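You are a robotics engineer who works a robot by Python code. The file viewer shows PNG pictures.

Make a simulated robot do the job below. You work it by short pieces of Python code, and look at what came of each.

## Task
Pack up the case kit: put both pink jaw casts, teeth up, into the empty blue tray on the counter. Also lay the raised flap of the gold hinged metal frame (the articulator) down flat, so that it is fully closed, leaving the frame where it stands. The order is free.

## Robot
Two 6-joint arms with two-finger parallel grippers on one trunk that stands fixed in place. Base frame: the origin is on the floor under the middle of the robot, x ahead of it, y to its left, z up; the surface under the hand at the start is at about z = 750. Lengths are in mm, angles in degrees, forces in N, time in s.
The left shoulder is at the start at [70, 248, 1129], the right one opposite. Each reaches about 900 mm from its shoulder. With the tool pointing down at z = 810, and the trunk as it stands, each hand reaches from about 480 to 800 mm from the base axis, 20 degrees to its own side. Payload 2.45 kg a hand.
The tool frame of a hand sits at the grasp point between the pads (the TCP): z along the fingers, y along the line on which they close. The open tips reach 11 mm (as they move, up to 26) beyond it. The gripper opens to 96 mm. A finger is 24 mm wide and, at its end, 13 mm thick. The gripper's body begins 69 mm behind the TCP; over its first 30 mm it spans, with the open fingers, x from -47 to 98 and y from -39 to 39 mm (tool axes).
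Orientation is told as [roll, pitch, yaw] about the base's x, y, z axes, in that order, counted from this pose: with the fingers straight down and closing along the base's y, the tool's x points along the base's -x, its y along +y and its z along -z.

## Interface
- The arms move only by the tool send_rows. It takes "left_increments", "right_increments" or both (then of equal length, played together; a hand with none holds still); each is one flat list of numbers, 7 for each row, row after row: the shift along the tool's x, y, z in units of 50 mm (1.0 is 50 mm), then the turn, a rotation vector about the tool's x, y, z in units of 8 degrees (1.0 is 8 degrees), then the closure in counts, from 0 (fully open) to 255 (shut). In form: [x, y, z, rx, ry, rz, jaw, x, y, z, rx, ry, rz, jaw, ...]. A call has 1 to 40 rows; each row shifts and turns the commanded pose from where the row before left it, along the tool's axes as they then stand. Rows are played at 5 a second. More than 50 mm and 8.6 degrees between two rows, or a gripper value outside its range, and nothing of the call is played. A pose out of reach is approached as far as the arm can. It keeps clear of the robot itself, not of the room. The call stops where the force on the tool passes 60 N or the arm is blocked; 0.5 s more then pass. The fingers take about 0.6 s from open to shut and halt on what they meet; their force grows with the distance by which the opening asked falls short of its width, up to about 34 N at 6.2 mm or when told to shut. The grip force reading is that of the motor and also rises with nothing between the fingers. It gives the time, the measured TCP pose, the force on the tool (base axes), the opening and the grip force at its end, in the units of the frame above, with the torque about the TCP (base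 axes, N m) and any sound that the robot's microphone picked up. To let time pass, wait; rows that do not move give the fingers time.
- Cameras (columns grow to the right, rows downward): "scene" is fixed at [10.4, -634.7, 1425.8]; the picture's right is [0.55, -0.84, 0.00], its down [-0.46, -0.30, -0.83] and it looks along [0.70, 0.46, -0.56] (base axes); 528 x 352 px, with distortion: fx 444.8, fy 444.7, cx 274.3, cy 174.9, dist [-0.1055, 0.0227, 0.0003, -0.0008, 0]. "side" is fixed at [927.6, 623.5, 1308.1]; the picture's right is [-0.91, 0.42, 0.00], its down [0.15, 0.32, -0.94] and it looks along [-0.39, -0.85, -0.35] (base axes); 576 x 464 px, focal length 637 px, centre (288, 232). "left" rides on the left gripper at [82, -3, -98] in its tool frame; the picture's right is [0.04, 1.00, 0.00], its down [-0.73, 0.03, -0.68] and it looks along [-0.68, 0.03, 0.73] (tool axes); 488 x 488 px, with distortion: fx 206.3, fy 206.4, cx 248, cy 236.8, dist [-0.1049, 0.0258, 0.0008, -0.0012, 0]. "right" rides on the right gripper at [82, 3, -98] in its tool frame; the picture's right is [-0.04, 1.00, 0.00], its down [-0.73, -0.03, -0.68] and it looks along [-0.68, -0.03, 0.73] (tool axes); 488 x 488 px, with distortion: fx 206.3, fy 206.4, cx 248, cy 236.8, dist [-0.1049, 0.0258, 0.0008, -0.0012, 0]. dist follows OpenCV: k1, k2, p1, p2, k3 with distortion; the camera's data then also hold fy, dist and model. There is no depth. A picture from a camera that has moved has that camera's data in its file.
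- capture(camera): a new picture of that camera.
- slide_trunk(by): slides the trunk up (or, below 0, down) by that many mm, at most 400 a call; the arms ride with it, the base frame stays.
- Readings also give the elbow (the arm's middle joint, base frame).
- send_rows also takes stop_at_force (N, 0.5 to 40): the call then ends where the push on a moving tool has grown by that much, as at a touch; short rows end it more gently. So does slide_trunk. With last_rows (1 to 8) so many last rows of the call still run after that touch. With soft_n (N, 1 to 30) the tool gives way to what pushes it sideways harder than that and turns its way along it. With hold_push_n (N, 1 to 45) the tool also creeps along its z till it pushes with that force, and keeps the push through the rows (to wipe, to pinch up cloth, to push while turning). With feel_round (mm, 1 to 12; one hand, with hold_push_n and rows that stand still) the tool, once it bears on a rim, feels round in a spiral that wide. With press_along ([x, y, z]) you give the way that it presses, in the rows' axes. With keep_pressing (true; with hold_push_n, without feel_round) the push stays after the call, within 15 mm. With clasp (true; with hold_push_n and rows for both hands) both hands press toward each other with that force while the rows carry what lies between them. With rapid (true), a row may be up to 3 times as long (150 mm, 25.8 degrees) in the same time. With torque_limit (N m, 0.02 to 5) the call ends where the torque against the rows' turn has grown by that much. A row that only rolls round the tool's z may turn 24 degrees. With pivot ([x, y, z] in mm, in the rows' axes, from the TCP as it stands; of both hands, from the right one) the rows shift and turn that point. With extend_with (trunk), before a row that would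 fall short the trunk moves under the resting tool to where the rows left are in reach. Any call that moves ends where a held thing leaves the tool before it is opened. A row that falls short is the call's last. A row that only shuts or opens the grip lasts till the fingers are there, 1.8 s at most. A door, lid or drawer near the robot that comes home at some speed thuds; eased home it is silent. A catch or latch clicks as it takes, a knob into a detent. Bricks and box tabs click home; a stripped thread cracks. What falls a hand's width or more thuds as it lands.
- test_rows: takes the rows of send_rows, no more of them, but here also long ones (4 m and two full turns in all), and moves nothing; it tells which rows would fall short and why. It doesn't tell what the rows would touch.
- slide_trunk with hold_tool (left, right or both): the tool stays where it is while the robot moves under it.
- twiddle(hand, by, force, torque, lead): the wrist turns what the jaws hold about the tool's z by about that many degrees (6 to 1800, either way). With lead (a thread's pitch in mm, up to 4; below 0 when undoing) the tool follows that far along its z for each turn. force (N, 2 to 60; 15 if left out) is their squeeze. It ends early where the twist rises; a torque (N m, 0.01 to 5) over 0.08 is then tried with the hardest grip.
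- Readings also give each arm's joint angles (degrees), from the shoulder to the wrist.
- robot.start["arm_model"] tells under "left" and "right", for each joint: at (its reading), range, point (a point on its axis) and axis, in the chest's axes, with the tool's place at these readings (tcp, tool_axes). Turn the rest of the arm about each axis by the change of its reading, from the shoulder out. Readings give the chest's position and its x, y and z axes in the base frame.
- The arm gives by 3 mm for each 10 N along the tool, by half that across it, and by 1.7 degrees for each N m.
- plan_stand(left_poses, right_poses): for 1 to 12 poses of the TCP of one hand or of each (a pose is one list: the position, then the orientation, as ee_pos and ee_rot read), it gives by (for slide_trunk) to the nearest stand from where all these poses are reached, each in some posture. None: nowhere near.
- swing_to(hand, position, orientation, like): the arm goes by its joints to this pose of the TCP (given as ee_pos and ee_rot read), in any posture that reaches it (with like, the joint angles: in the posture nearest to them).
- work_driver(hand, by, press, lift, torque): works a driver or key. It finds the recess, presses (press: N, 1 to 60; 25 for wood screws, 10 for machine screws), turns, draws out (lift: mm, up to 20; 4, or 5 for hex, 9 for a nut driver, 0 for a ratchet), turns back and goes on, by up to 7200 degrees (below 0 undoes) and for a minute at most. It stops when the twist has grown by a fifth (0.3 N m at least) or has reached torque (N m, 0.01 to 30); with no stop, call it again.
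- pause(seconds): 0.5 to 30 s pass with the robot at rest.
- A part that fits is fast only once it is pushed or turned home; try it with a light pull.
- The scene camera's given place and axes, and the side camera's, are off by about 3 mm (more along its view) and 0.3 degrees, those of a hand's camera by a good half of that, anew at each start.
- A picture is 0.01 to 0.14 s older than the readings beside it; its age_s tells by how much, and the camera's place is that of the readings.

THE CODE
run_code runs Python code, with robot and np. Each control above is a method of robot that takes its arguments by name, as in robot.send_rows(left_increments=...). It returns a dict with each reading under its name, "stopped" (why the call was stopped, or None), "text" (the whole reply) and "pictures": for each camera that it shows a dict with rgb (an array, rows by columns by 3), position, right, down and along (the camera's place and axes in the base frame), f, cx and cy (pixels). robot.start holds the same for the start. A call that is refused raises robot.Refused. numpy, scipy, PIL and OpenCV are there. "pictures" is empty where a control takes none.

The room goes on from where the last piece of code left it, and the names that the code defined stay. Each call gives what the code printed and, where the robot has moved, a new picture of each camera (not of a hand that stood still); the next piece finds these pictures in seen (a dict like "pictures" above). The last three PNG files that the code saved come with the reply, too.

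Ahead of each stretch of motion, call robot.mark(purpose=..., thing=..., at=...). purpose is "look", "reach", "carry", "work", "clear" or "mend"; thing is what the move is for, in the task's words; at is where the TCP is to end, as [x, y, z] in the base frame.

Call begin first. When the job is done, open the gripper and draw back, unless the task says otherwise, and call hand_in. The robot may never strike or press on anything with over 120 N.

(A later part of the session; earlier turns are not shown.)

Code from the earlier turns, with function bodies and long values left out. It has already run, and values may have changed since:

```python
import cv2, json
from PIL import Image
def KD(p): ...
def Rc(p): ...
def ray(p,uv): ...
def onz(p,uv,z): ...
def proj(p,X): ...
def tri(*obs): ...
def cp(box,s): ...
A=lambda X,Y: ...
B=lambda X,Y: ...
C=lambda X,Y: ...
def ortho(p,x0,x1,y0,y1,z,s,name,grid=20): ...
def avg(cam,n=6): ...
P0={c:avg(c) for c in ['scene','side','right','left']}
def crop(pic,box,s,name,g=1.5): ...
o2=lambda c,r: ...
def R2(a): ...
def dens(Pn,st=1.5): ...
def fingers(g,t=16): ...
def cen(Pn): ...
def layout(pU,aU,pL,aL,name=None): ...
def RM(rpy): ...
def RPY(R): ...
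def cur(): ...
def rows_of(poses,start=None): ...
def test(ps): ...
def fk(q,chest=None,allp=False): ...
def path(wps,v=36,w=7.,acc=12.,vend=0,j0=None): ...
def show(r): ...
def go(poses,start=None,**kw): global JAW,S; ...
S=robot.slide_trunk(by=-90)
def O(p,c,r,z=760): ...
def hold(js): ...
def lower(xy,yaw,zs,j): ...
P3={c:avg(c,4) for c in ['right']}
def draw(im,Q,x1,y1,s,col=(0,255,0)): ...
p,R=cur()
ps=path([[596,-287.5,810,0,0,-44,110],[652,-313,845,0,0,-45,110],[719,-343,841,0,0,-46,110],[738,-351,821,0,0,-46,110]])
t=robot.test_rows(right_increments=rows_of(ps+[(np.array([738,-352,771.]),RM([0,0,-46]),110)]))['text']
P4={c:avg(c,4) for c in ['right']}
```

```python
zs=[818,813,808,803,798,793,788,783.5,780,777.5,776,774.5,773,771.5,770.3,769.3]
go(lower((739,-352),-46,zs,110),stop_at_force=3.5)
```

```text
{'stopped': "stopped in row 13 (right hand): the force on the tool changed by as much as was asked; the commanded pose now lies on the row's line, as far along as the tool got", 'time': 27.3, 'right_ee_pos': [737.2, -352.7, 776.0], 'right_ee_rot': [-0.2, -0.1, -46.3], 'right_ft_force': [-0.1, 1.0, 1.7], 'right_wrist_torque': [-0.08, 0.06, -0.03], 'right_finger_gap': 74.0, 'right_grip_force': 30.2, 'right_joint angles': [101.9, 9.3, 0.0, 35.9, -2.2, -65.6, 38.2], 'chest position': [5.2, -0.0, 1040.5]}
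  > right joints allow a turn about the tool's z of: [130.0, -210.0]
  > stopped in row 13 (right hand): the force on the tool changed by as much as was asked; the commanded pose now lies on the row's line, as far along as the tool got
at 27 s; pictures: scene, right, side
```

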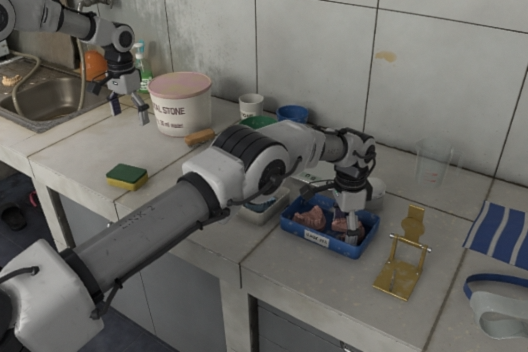

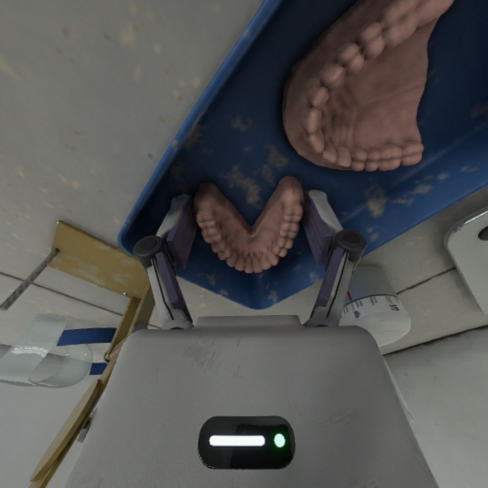

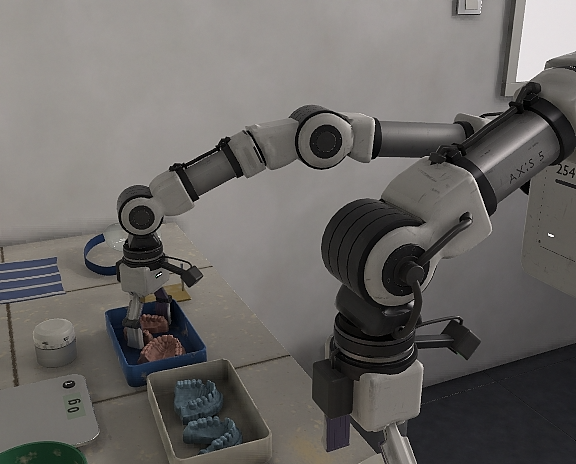

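```python
P5={c:avg(c,4) for c in ['right']}
def orthoY(p,x0,x1,z0,z1,y,s,grid=10,g=1.6):
    xs=np.arange(x0,x1,1/s);zs=np.arange(z1,z0,-1/s)
    ZZ,XX=np.meshgrid(zs,xs,indexing='ij')
    uv=proj(p,np.c_[XX.ravel(),np.full(XX.size,y),ZZ.ravel()]).reshape(XX.shape+(2,)).astype(np.float32)
    im=cv2.remap(p['rgb'],uv[...,0],uv[...,1],cv2.INTER_CUBIC);im=np.clip(im*g,0,255).astype(np.uint8);ov=im.copy()
    for x in range(int(np.ceil(x0/grid)*grid),int(x1),grid):
        c=int((x-x0)*s);cv2.line(ov,(c,0),(c,im.shape[0]),(0,255,255),1)
    for z in range(int(np.ceil(z0/grid)*grid),int(z1),grid):
        r=int((z1-z)*s);cv2.line(ov,(0,r),(im.shape[1],r),(0,255,255),1)
    im=cv2.addWeighted(im,.75,ov,.25,0)
    for x in range(int(np.ceil(x0/grid)*grid),int(x1),grid): cv2.putText(im,str(x),(int((x-x0)*s)+1,12),0,.4,(255,255,255),1)
    for z in range(int(np.ceil(z0/grid)*grid),int(z1),grid): cv2.putText(im,str(z),(1,int((z1-z)*s)-2),0,.4,(255,255,255),1)
    return im
Image.fromarray(np.hstack([orthoY(P4['right'],615,750,740,935,-503,5),orthoY(P0['side'],615,750,740,935,-503,5)])).save('a.png')
crop(P4['right'],(10,180,190,450),4,'b.png')
crop(P0['scene'],(360,195,445,310),10,'c.png')
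```

```text
at 27 s; pictures: a.png, b.png, c.png
```

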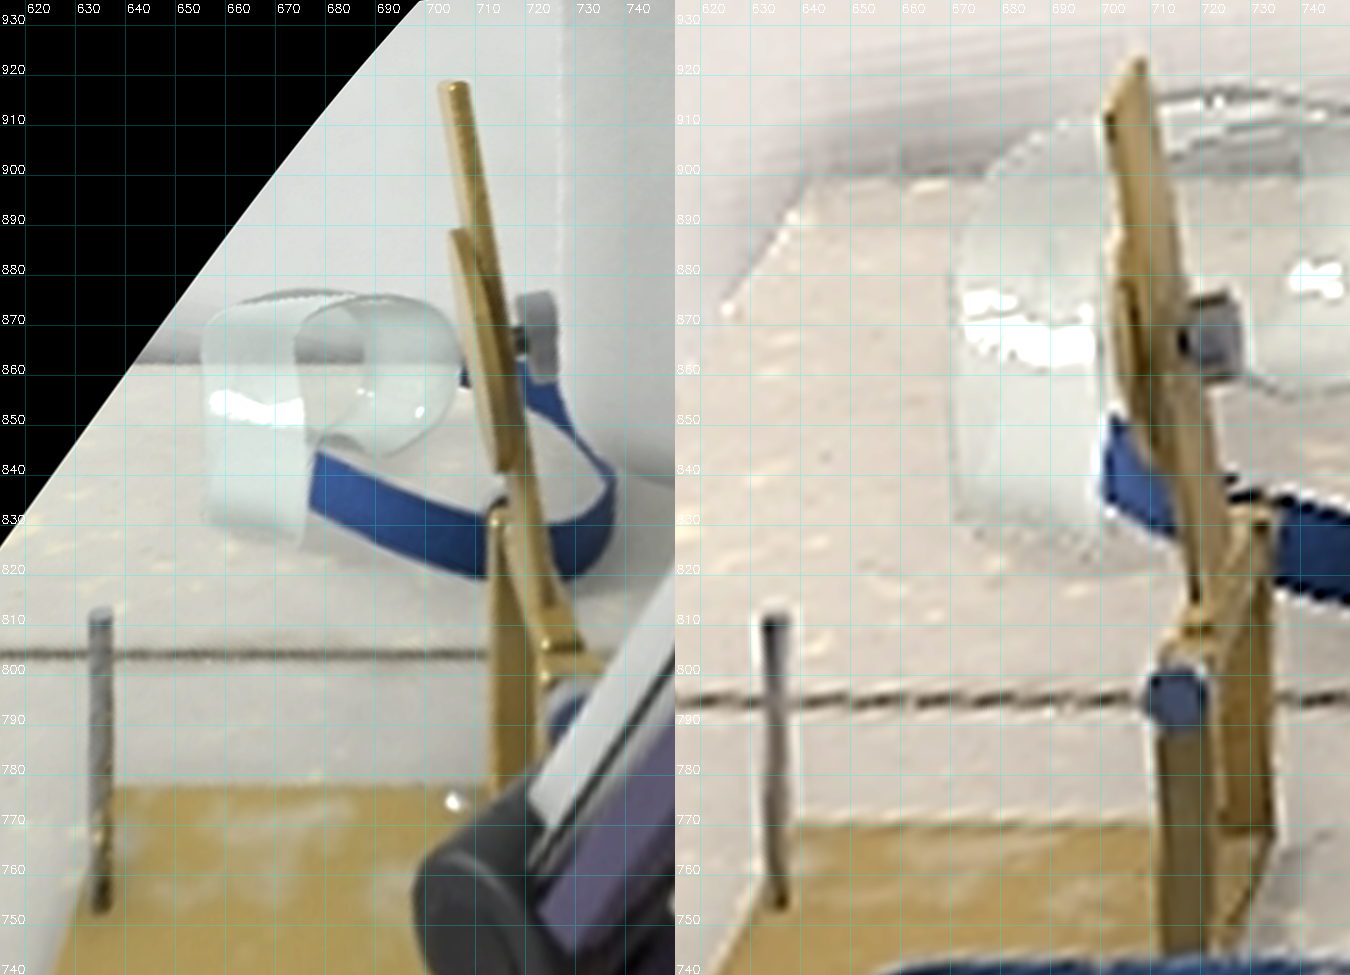

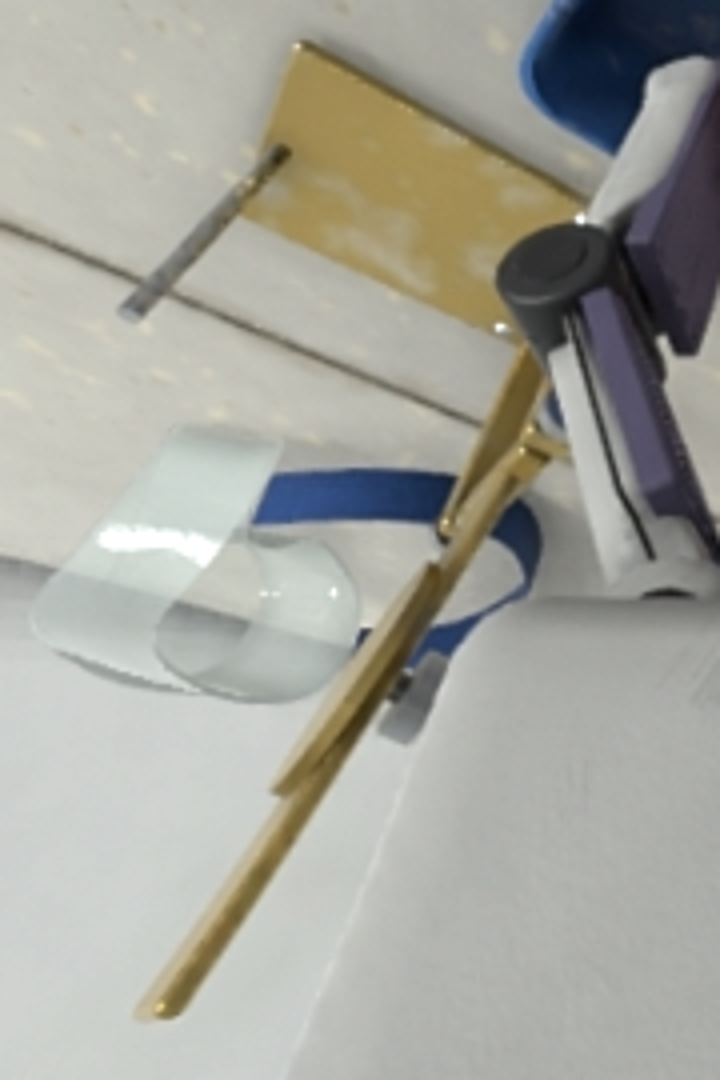

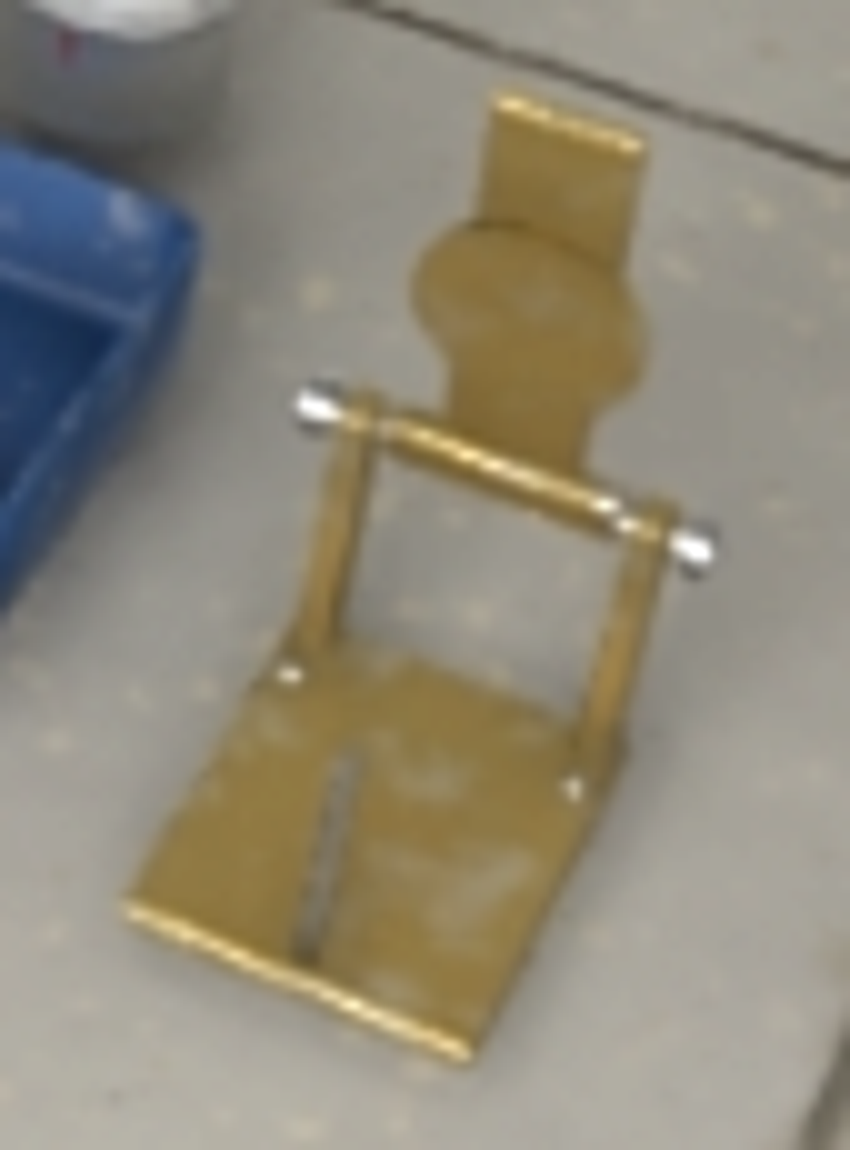

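```python
H=np.array([722.5,-503,814.5]);RF=RM([0,-15,0]);EDGE=np.array([12,0,25.])
def tcp_at(a,r=90,off=2):
    a=np.radians(a);e=H+r*np.array([-np.cos(a),0,np.sin(a)])+off*np.array([np.sin(a),0,np.cos(a)]);return e-RF@EDGE
for a in (89,81,60,30,0):print(a,tcp_at(a))
T0=tcp_at(89)
def plan():
    p,R=cur()
    return path([[p[0],p[1],800,0,0,-46.3,37],[p[0],p[1]-1,824,0,0,-46,37],[736,-380,898,0,-8,-24,150],[737,-445,931,0,-14,-5,255],[*T0,0,-15,0,255]])
ps=plan()
t=robot.test_rows(right_increments=rows_of(ps+[(tcp_at(a),RF,255) for a in (75,60,45,30,15,0,-3)]))['text'];print(t)
if 'every row' in t:
    robot.mark(purpose='clear',thing='pink jaw cast (lower)',at=[737.2,-352.7,776])
    go(hold([37]))
    if S['right_finger_gap']>79:
        robot.mark(purpose='reach',thing='raised flap of the articulator',at=[float(v) for v in T0])
        go(plan())
```

```text
89 [ 728.  -503.   931.8]
81 [ 715.5 -503.   931. ]
60 [ 684.4 -503.   920.7]
30 [ 650.7 -503.   888.5]
0 [ 637.6 -503.   843.8]
every row is in reach
{'stopped': None, 'time': 27.8, 'right_ee_pos': [737.0, -352.6, 775.6], 'right_ee_rot': [-0.2, 0.0, -46.4], 'right_ft_force': [-0.5, 0.8, -0.5], 'right_wrist_torque': [0.0, 0.01, 0.02], 'right_finger_gap': 82.0, 'right_grip_force': 0.0, 'right_joint angles': [102.0, 9.2, 0.0, 36.1, -2.2, -65.6, 38.2], 'chest position': [5.4, -0.1, 1040.5]}
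  > right joints allow a turn about the tool's z of: [130.0, -210.0]
{'stopped': None, 'time': 30.9, 'right_ee_pos': [729.2, -503.2, 932.2], 'right_ee_rot': [0.3, -15.0, 0.0], 'right_ft_force': [-0.3, -0.2, 0.0], 'right_wrist_torque': [-0.02, -0.04, 0.03], 'right_finger_gap': 0.0, 'right_grip_force': 24.8, 'right_joint angles': [121.3, 24.3, 0.0, 44.9, -7.3, -60.1, -19.9], 'chest position': [7.6, -0.8, 1039.5]}
  > right joints allow a turn about the tool's z of: [190.0, -150.0]
at 31 s; pictures: scene, right, side
```

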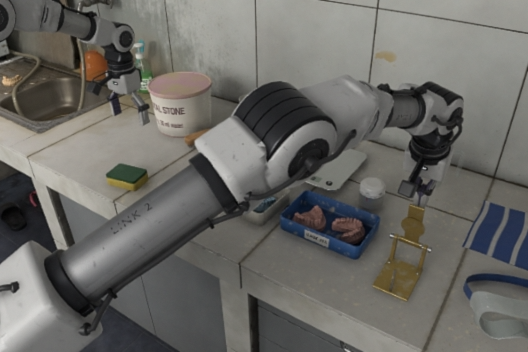

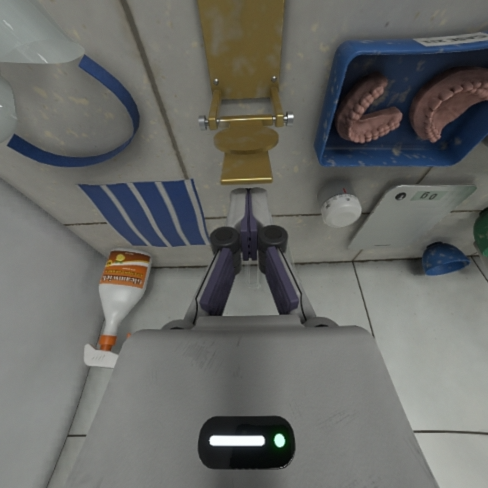

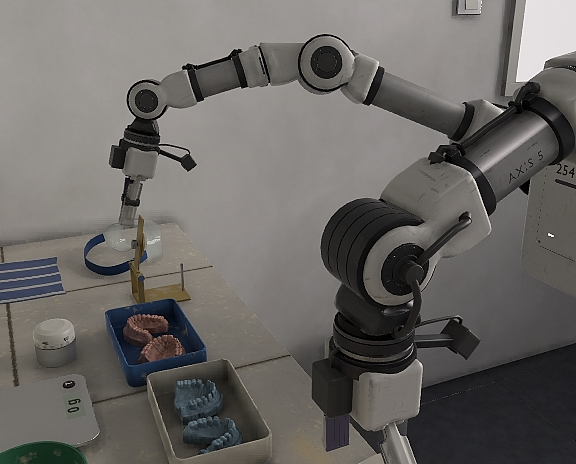

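```python
P6={c:avg(c,4) for c in ['right','side']}
Image.fromarray(orthoY(P6['side'],600,780,740,960,-503,5)).save('a.png')
crop(P6['right'],(180,60,320,260),5,'b.png')
p,R=cur();print(p+R@EDGE,proj(P6['right'],p+R@EDGE),proj(P6['right'],[[705.5,-503,918],H]))
```

```text
[ 724.1 -503.1  904.9] [[248.7 189.1]] [[248.1 181.8]
 [247.1 119.6]]
at 31 s; pictures: a.png, b.png
```

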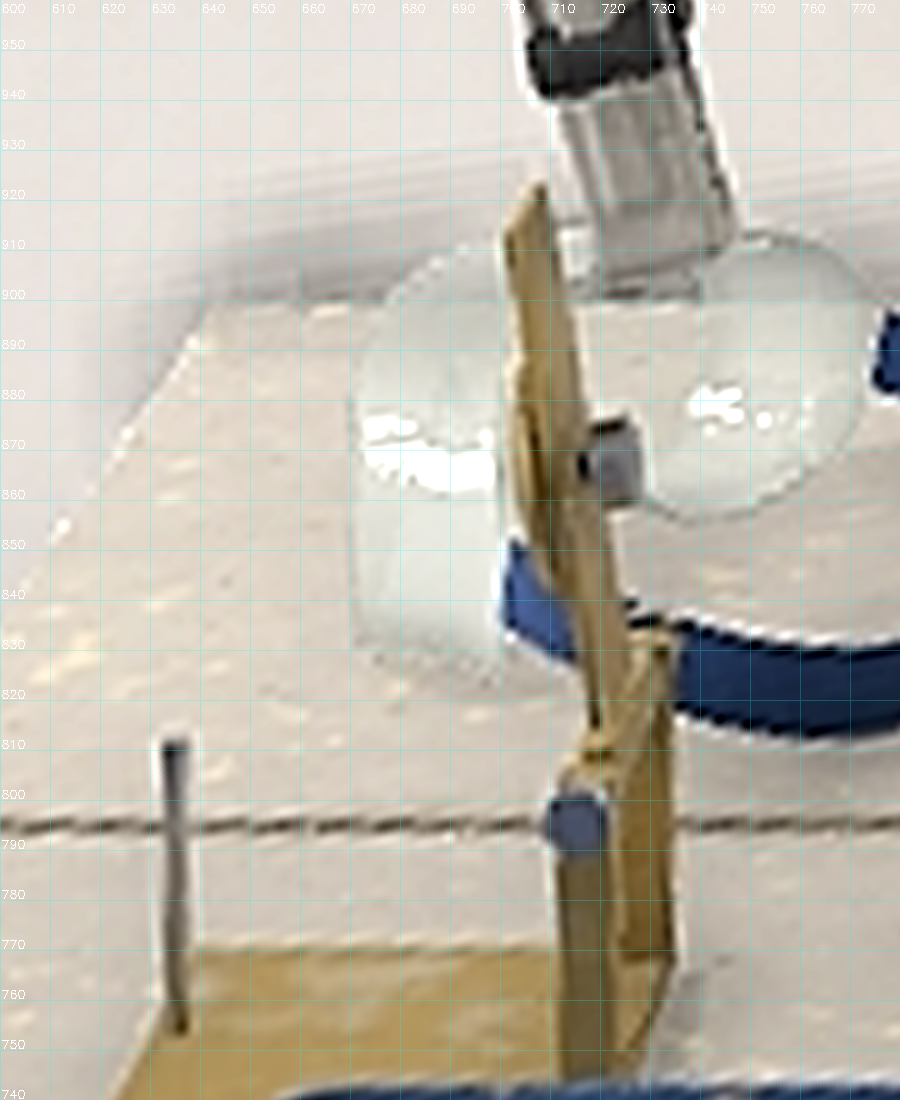

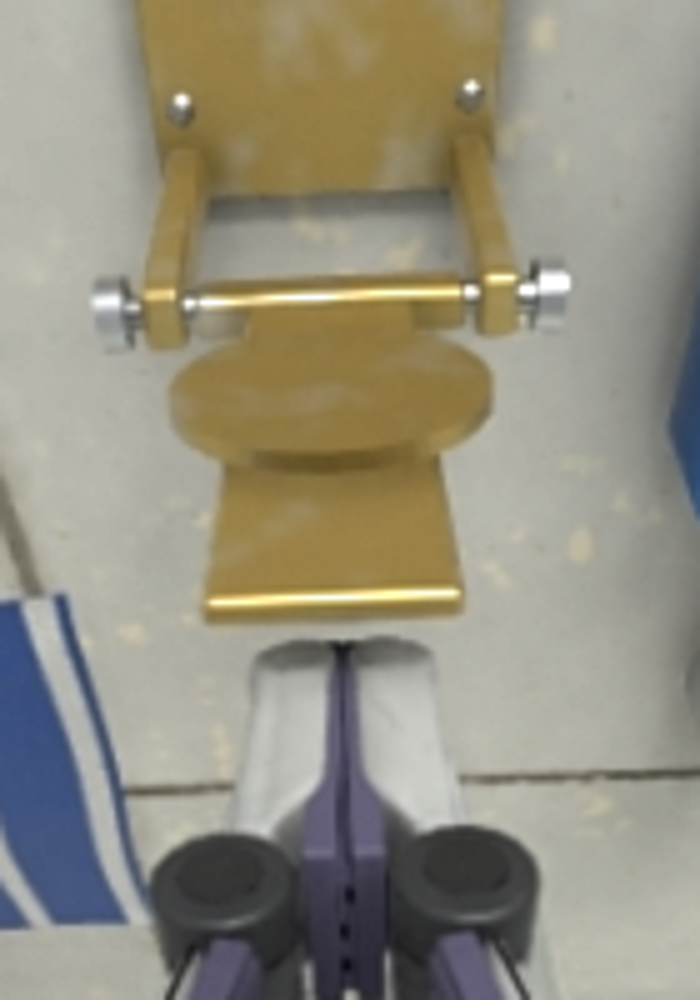

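```python
H[1]=-503.7
robot.mark(purpose='work',thing='raised flap of the articulator',at=[float(v) for v in tcp_at(0)])
go([(tcp_at(a),RF,255) for a in np.arange(86,55,-3)],stop_at_force=4)
crop(seen['side'],(95,160,215,320),6,'a.png')
```

```text
{'stopped': None, 'time': 34.2, 'right_ee_pos': [679.0, -504.7, 917.3], 'right_ee_rot': [-0.1, -15.1, 0.1], 'right_ft_force': [-0.9, 1.3, 0.5], 'right_wrist_torque': [-0.01, 0.01, -0.04], 'right_finger_gap': 0.0, 'right_grip_force': 24.8, 'right_joint angles': [131.4, 28.7, 0.0, 65.8, -16.4, -48.5, -15.3], 'chest position': [7.3, -0.9, 1039.5]}
  > right joints allow a turn about the tool's z of: [180.0, -150.0]
at 34 s; pictures: scene, right, side, a.png
```

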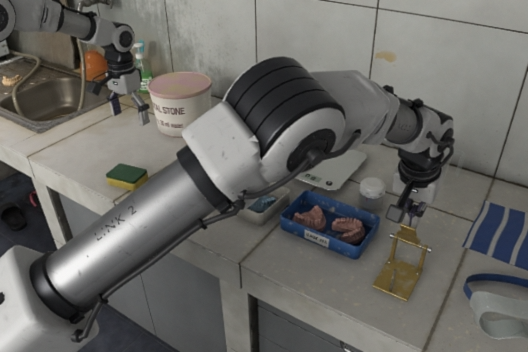

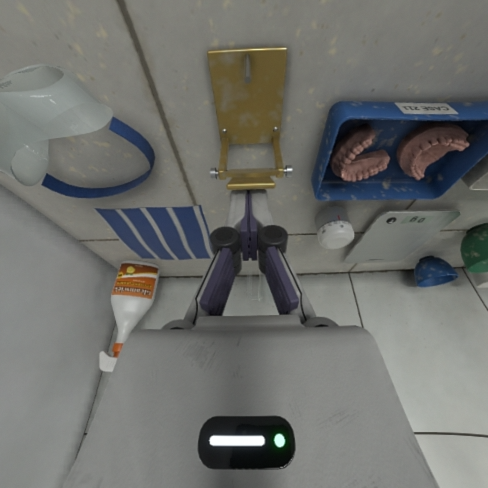

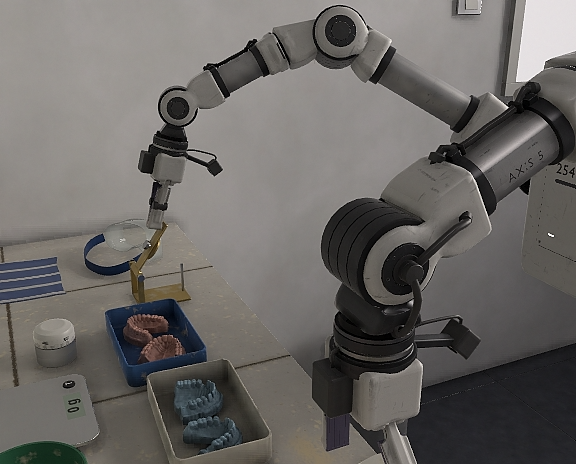

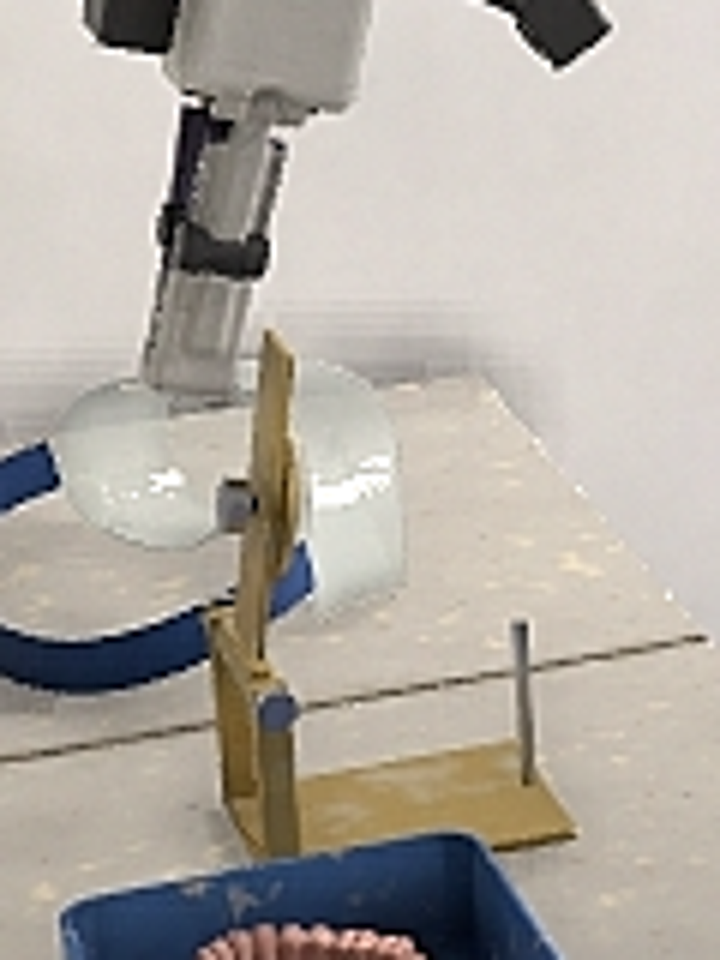

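```python
angs=list(np.arange(53,7,-3))+[5.5,3.5,2,1,0,-1,-2,-3,-3.8]
go([(tcp_at(a,r=np.interp(a,[10,53],[87.5,90])),RF,255) for a in angs],stop_at_force=4)
P7={c:avg(c,4) for c in ['right','side']}
Image.fromarray(orthoY(P7['side'],590,760,740,880,-503,7)).save('a.png')
```

```text
{'stopped': "stopped in row 23 (right hand): the force on the tool changed by as much as was asked; the commanded pose now lies on the row's line, as far along as the tool got", 'time': 39.4, 'right_ee_pos': [640.7, -503.5, 845.7], 'right_ee_rot': [0.0, -15.1, 0.1], 'right_ft_force': [0.6, 1.0, 1.9], 'right_wrist_torque': [0.02, 0.0, -0.01], 'right_finger_gap': 0.0, 'right_grip_force': 27.3, 'right_joint angles': [131.2, 33.0, 0.0, 79.1, -24.3, -35.5, -10.3], 'chest position': [7.1, -0.7, 1039.4]}
  > right joints allow a turn about the tool's z of: [180.0, -160.0]
  > heard: thud
  > stopped in row 23 (right hand): the force on the tool changed by as much as was asked; the commanded pose now lies on the row's line, as far along as the tool got
at 39 s; pictures: scene, right, side, a.png
```

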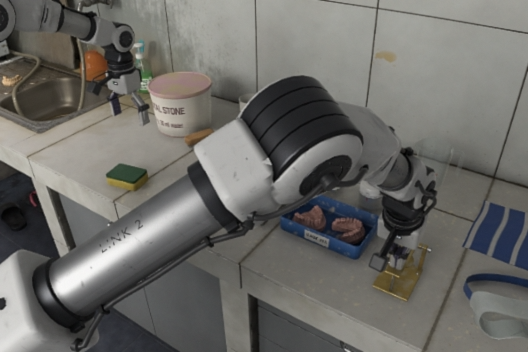

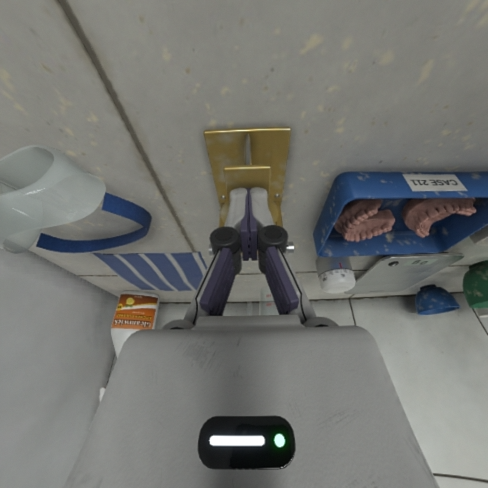

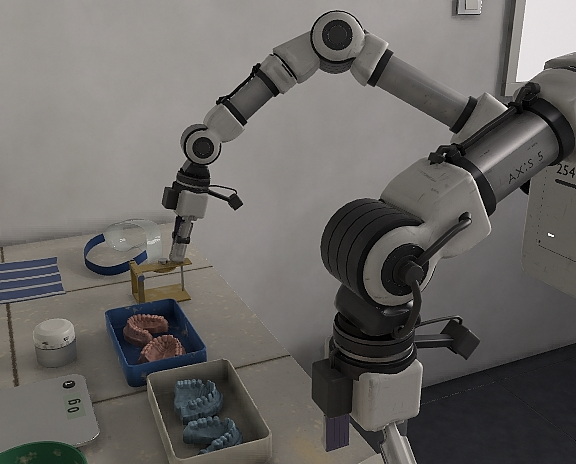

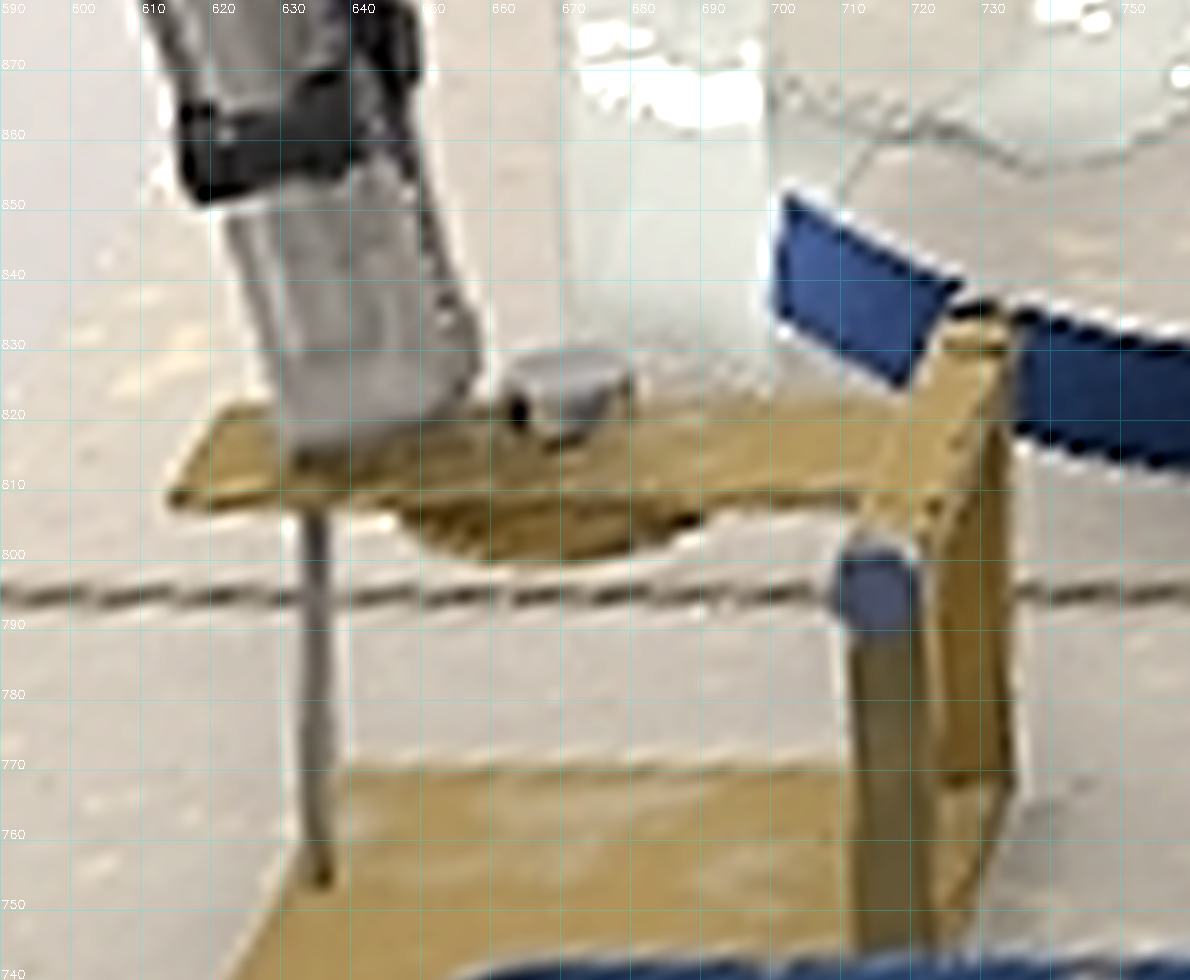

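```python
robot.mark(purpose='clear',thing='articulator',at=[605,-480,965])
p,R=cur()
go(path([[p[0]-3,p[1],875,0,-15,0,255],[605,-480,965,0,-8,0,0]]))
P8={c:avg(c,5) for c in ['right','side','scene']}
Image.fromarray(np.vstack([orthoY(P8['side'],590,760,740,840,-503,6),orthoY(P0['side'],590,760,740,840,-503,6)])).save('a.png')
a=crop(P0['scene'],(190,130,528,345),3,'b.png');b=crop(P8['scene'],(190,130,528,345),3,'b.png')
Image.fromarray(np.vstack([np.array(a),np.array(b)])).save('b.png')
crop(P8['side'],(90,245,230,395),7,'c.png')
```

```text
{'stopped': None, 'time': 41.2, 'right_ee_pos': [605.1, -479.2, 964.5], 'right_ee_rot': [0.2, -8.0, -0.3], 'right_ft_force': [-0.1, -1.1, 0.4], 'right_wrist_torque': [-0.01, 0.01, 0.03], 'right_finger_gap': 95.9, 'right_grip_force': 0.1, 'right_joint angles': [144.6, 30.1, 0.0, 80.1, -26.2, -55.1, -5.8], 'chest position': [4.4, -0.6, 1039.9]}
  > right joints allow a turn about the tool's z of: [170.0, -160.0]
at 41 s; pictures: scene, right, side, a.png, b.png, c.png
```

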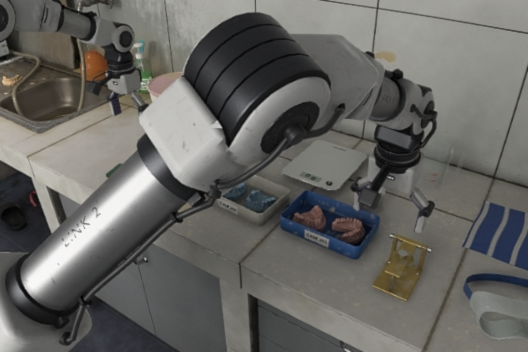

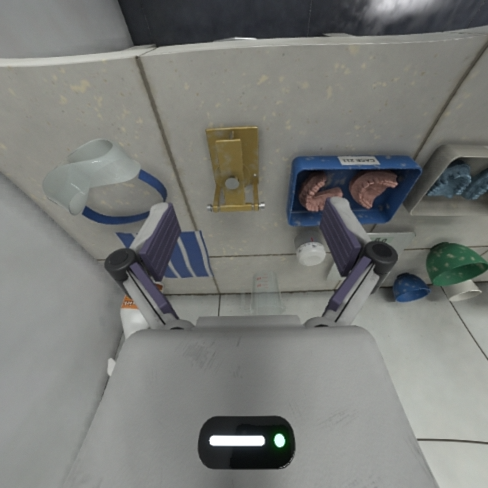

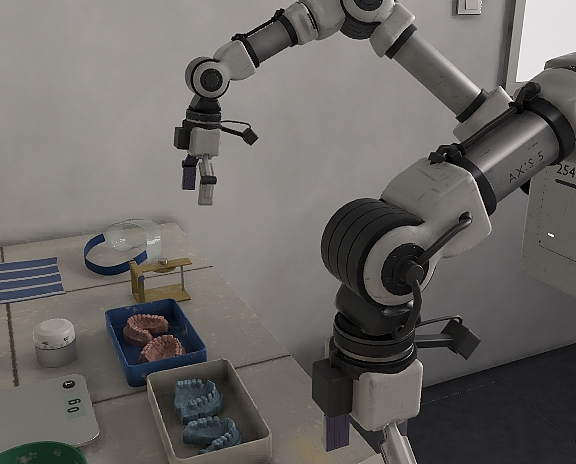

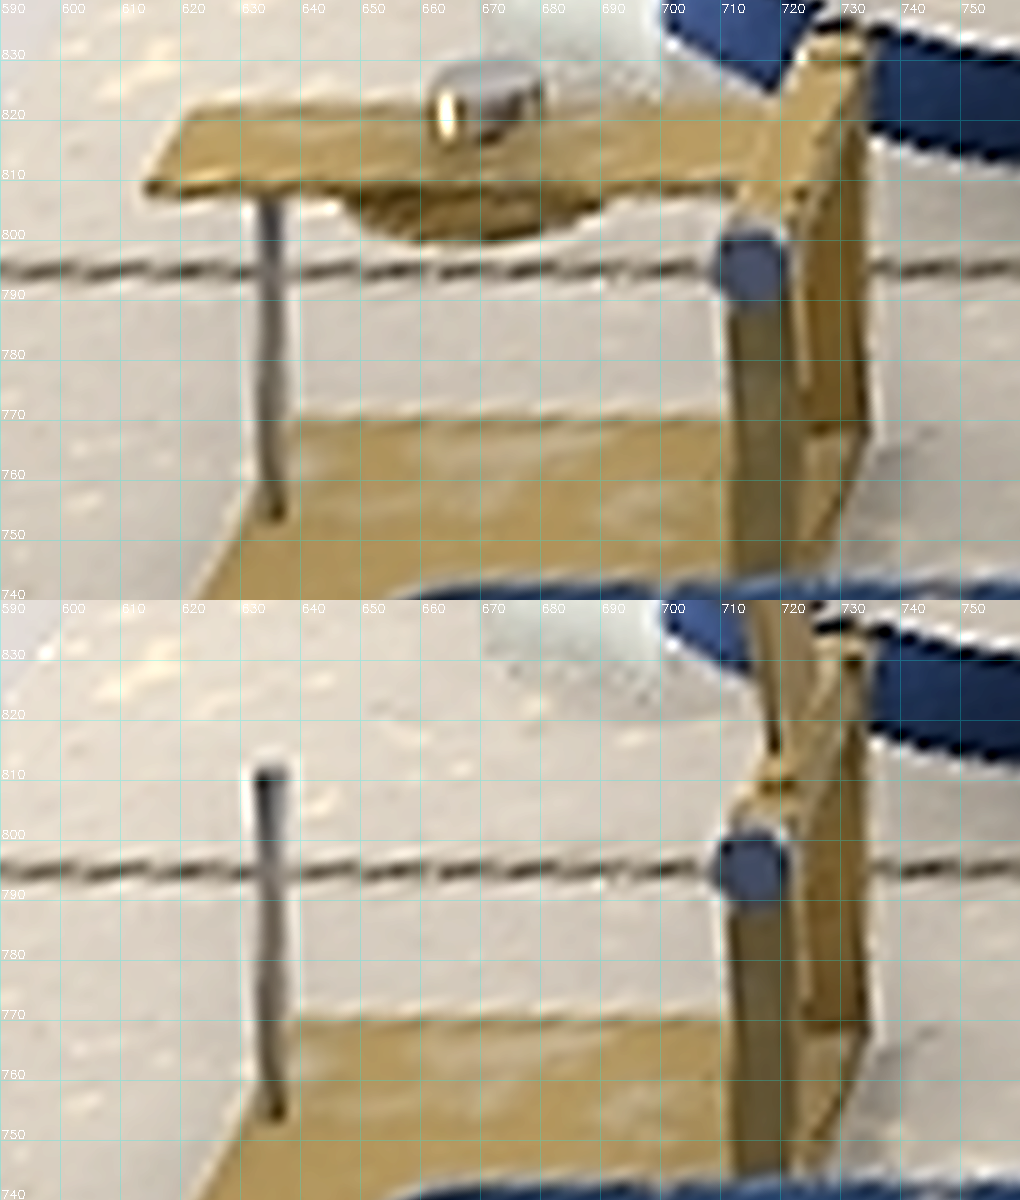

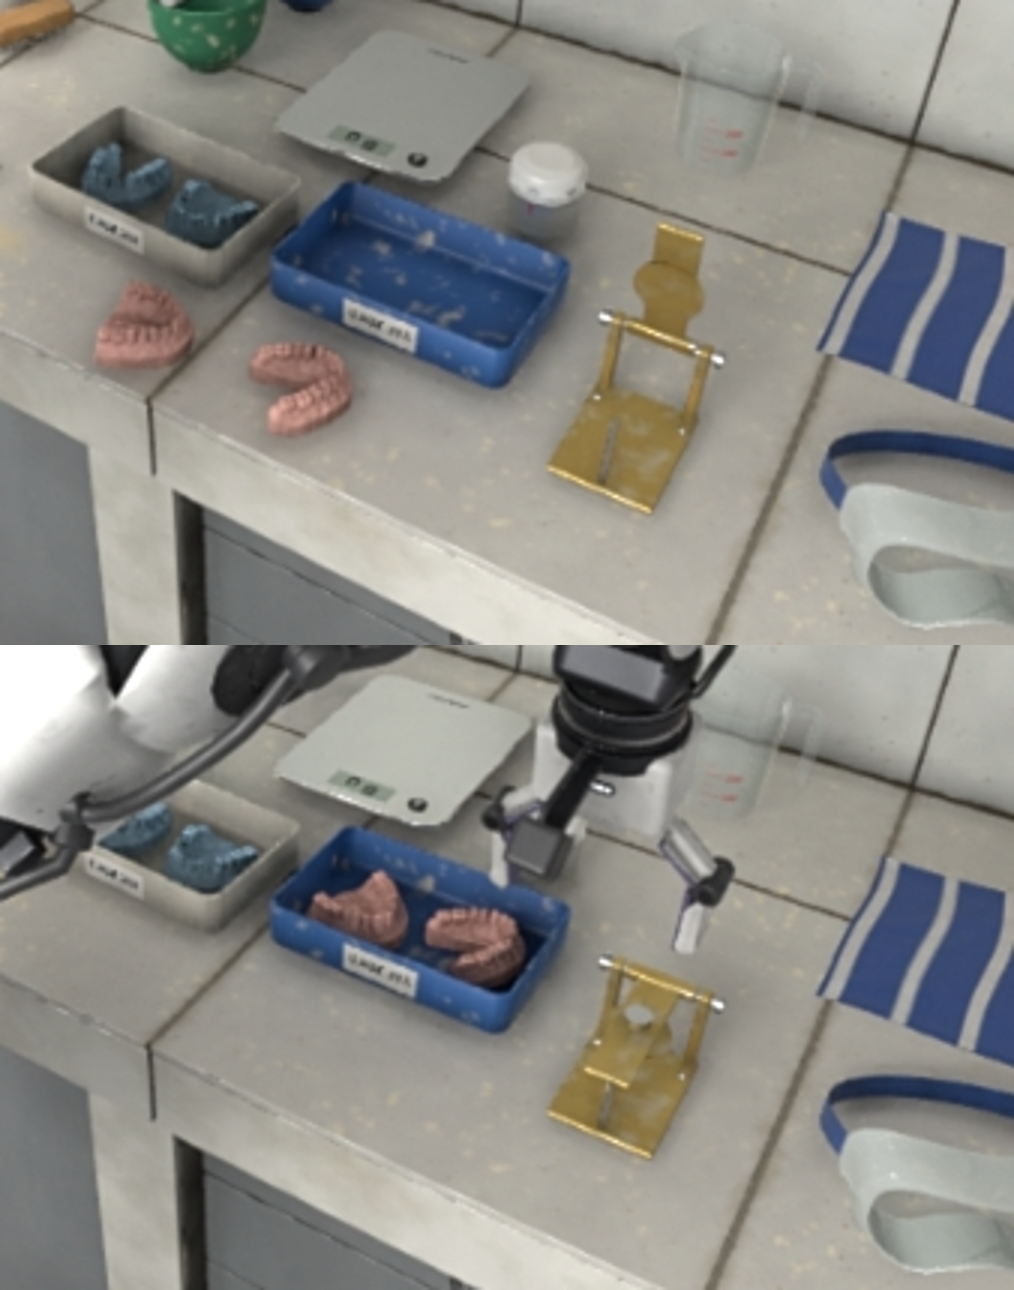

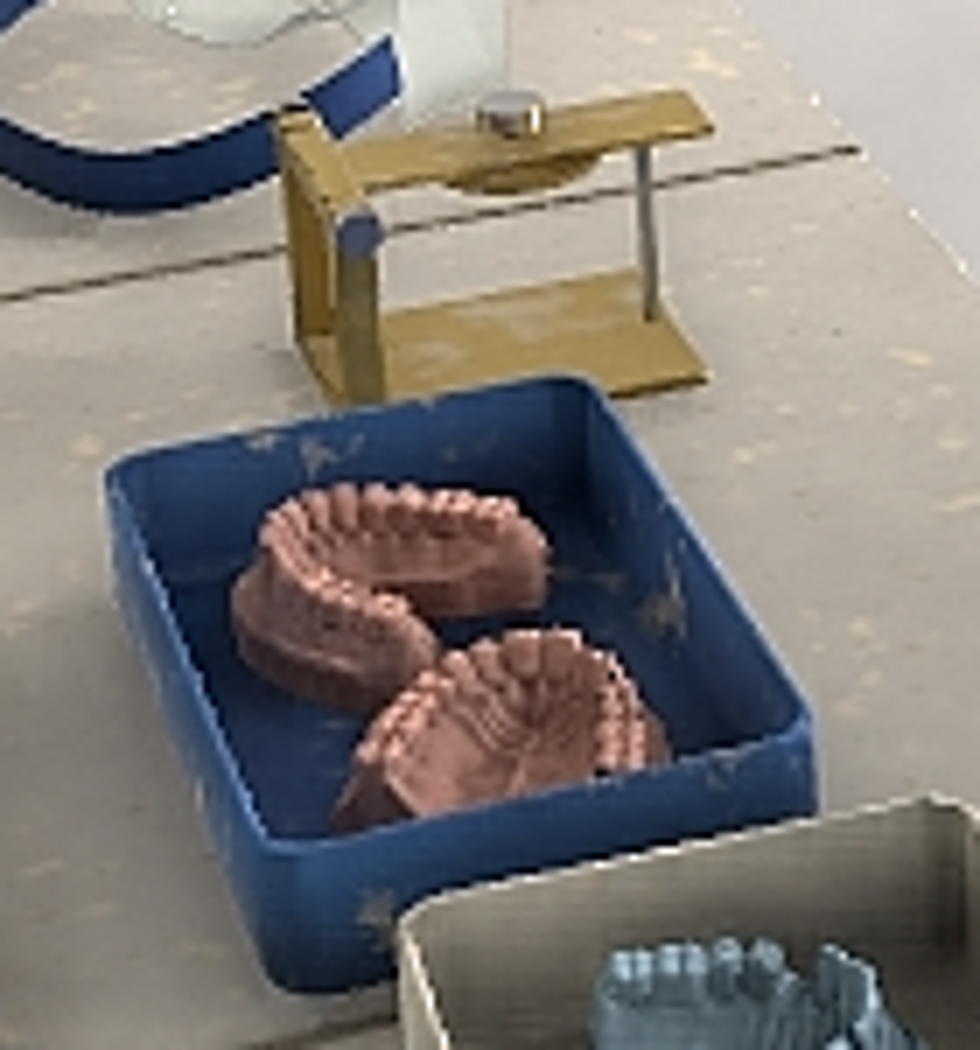

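Request:
hand_in()

```text
Handed in.
```

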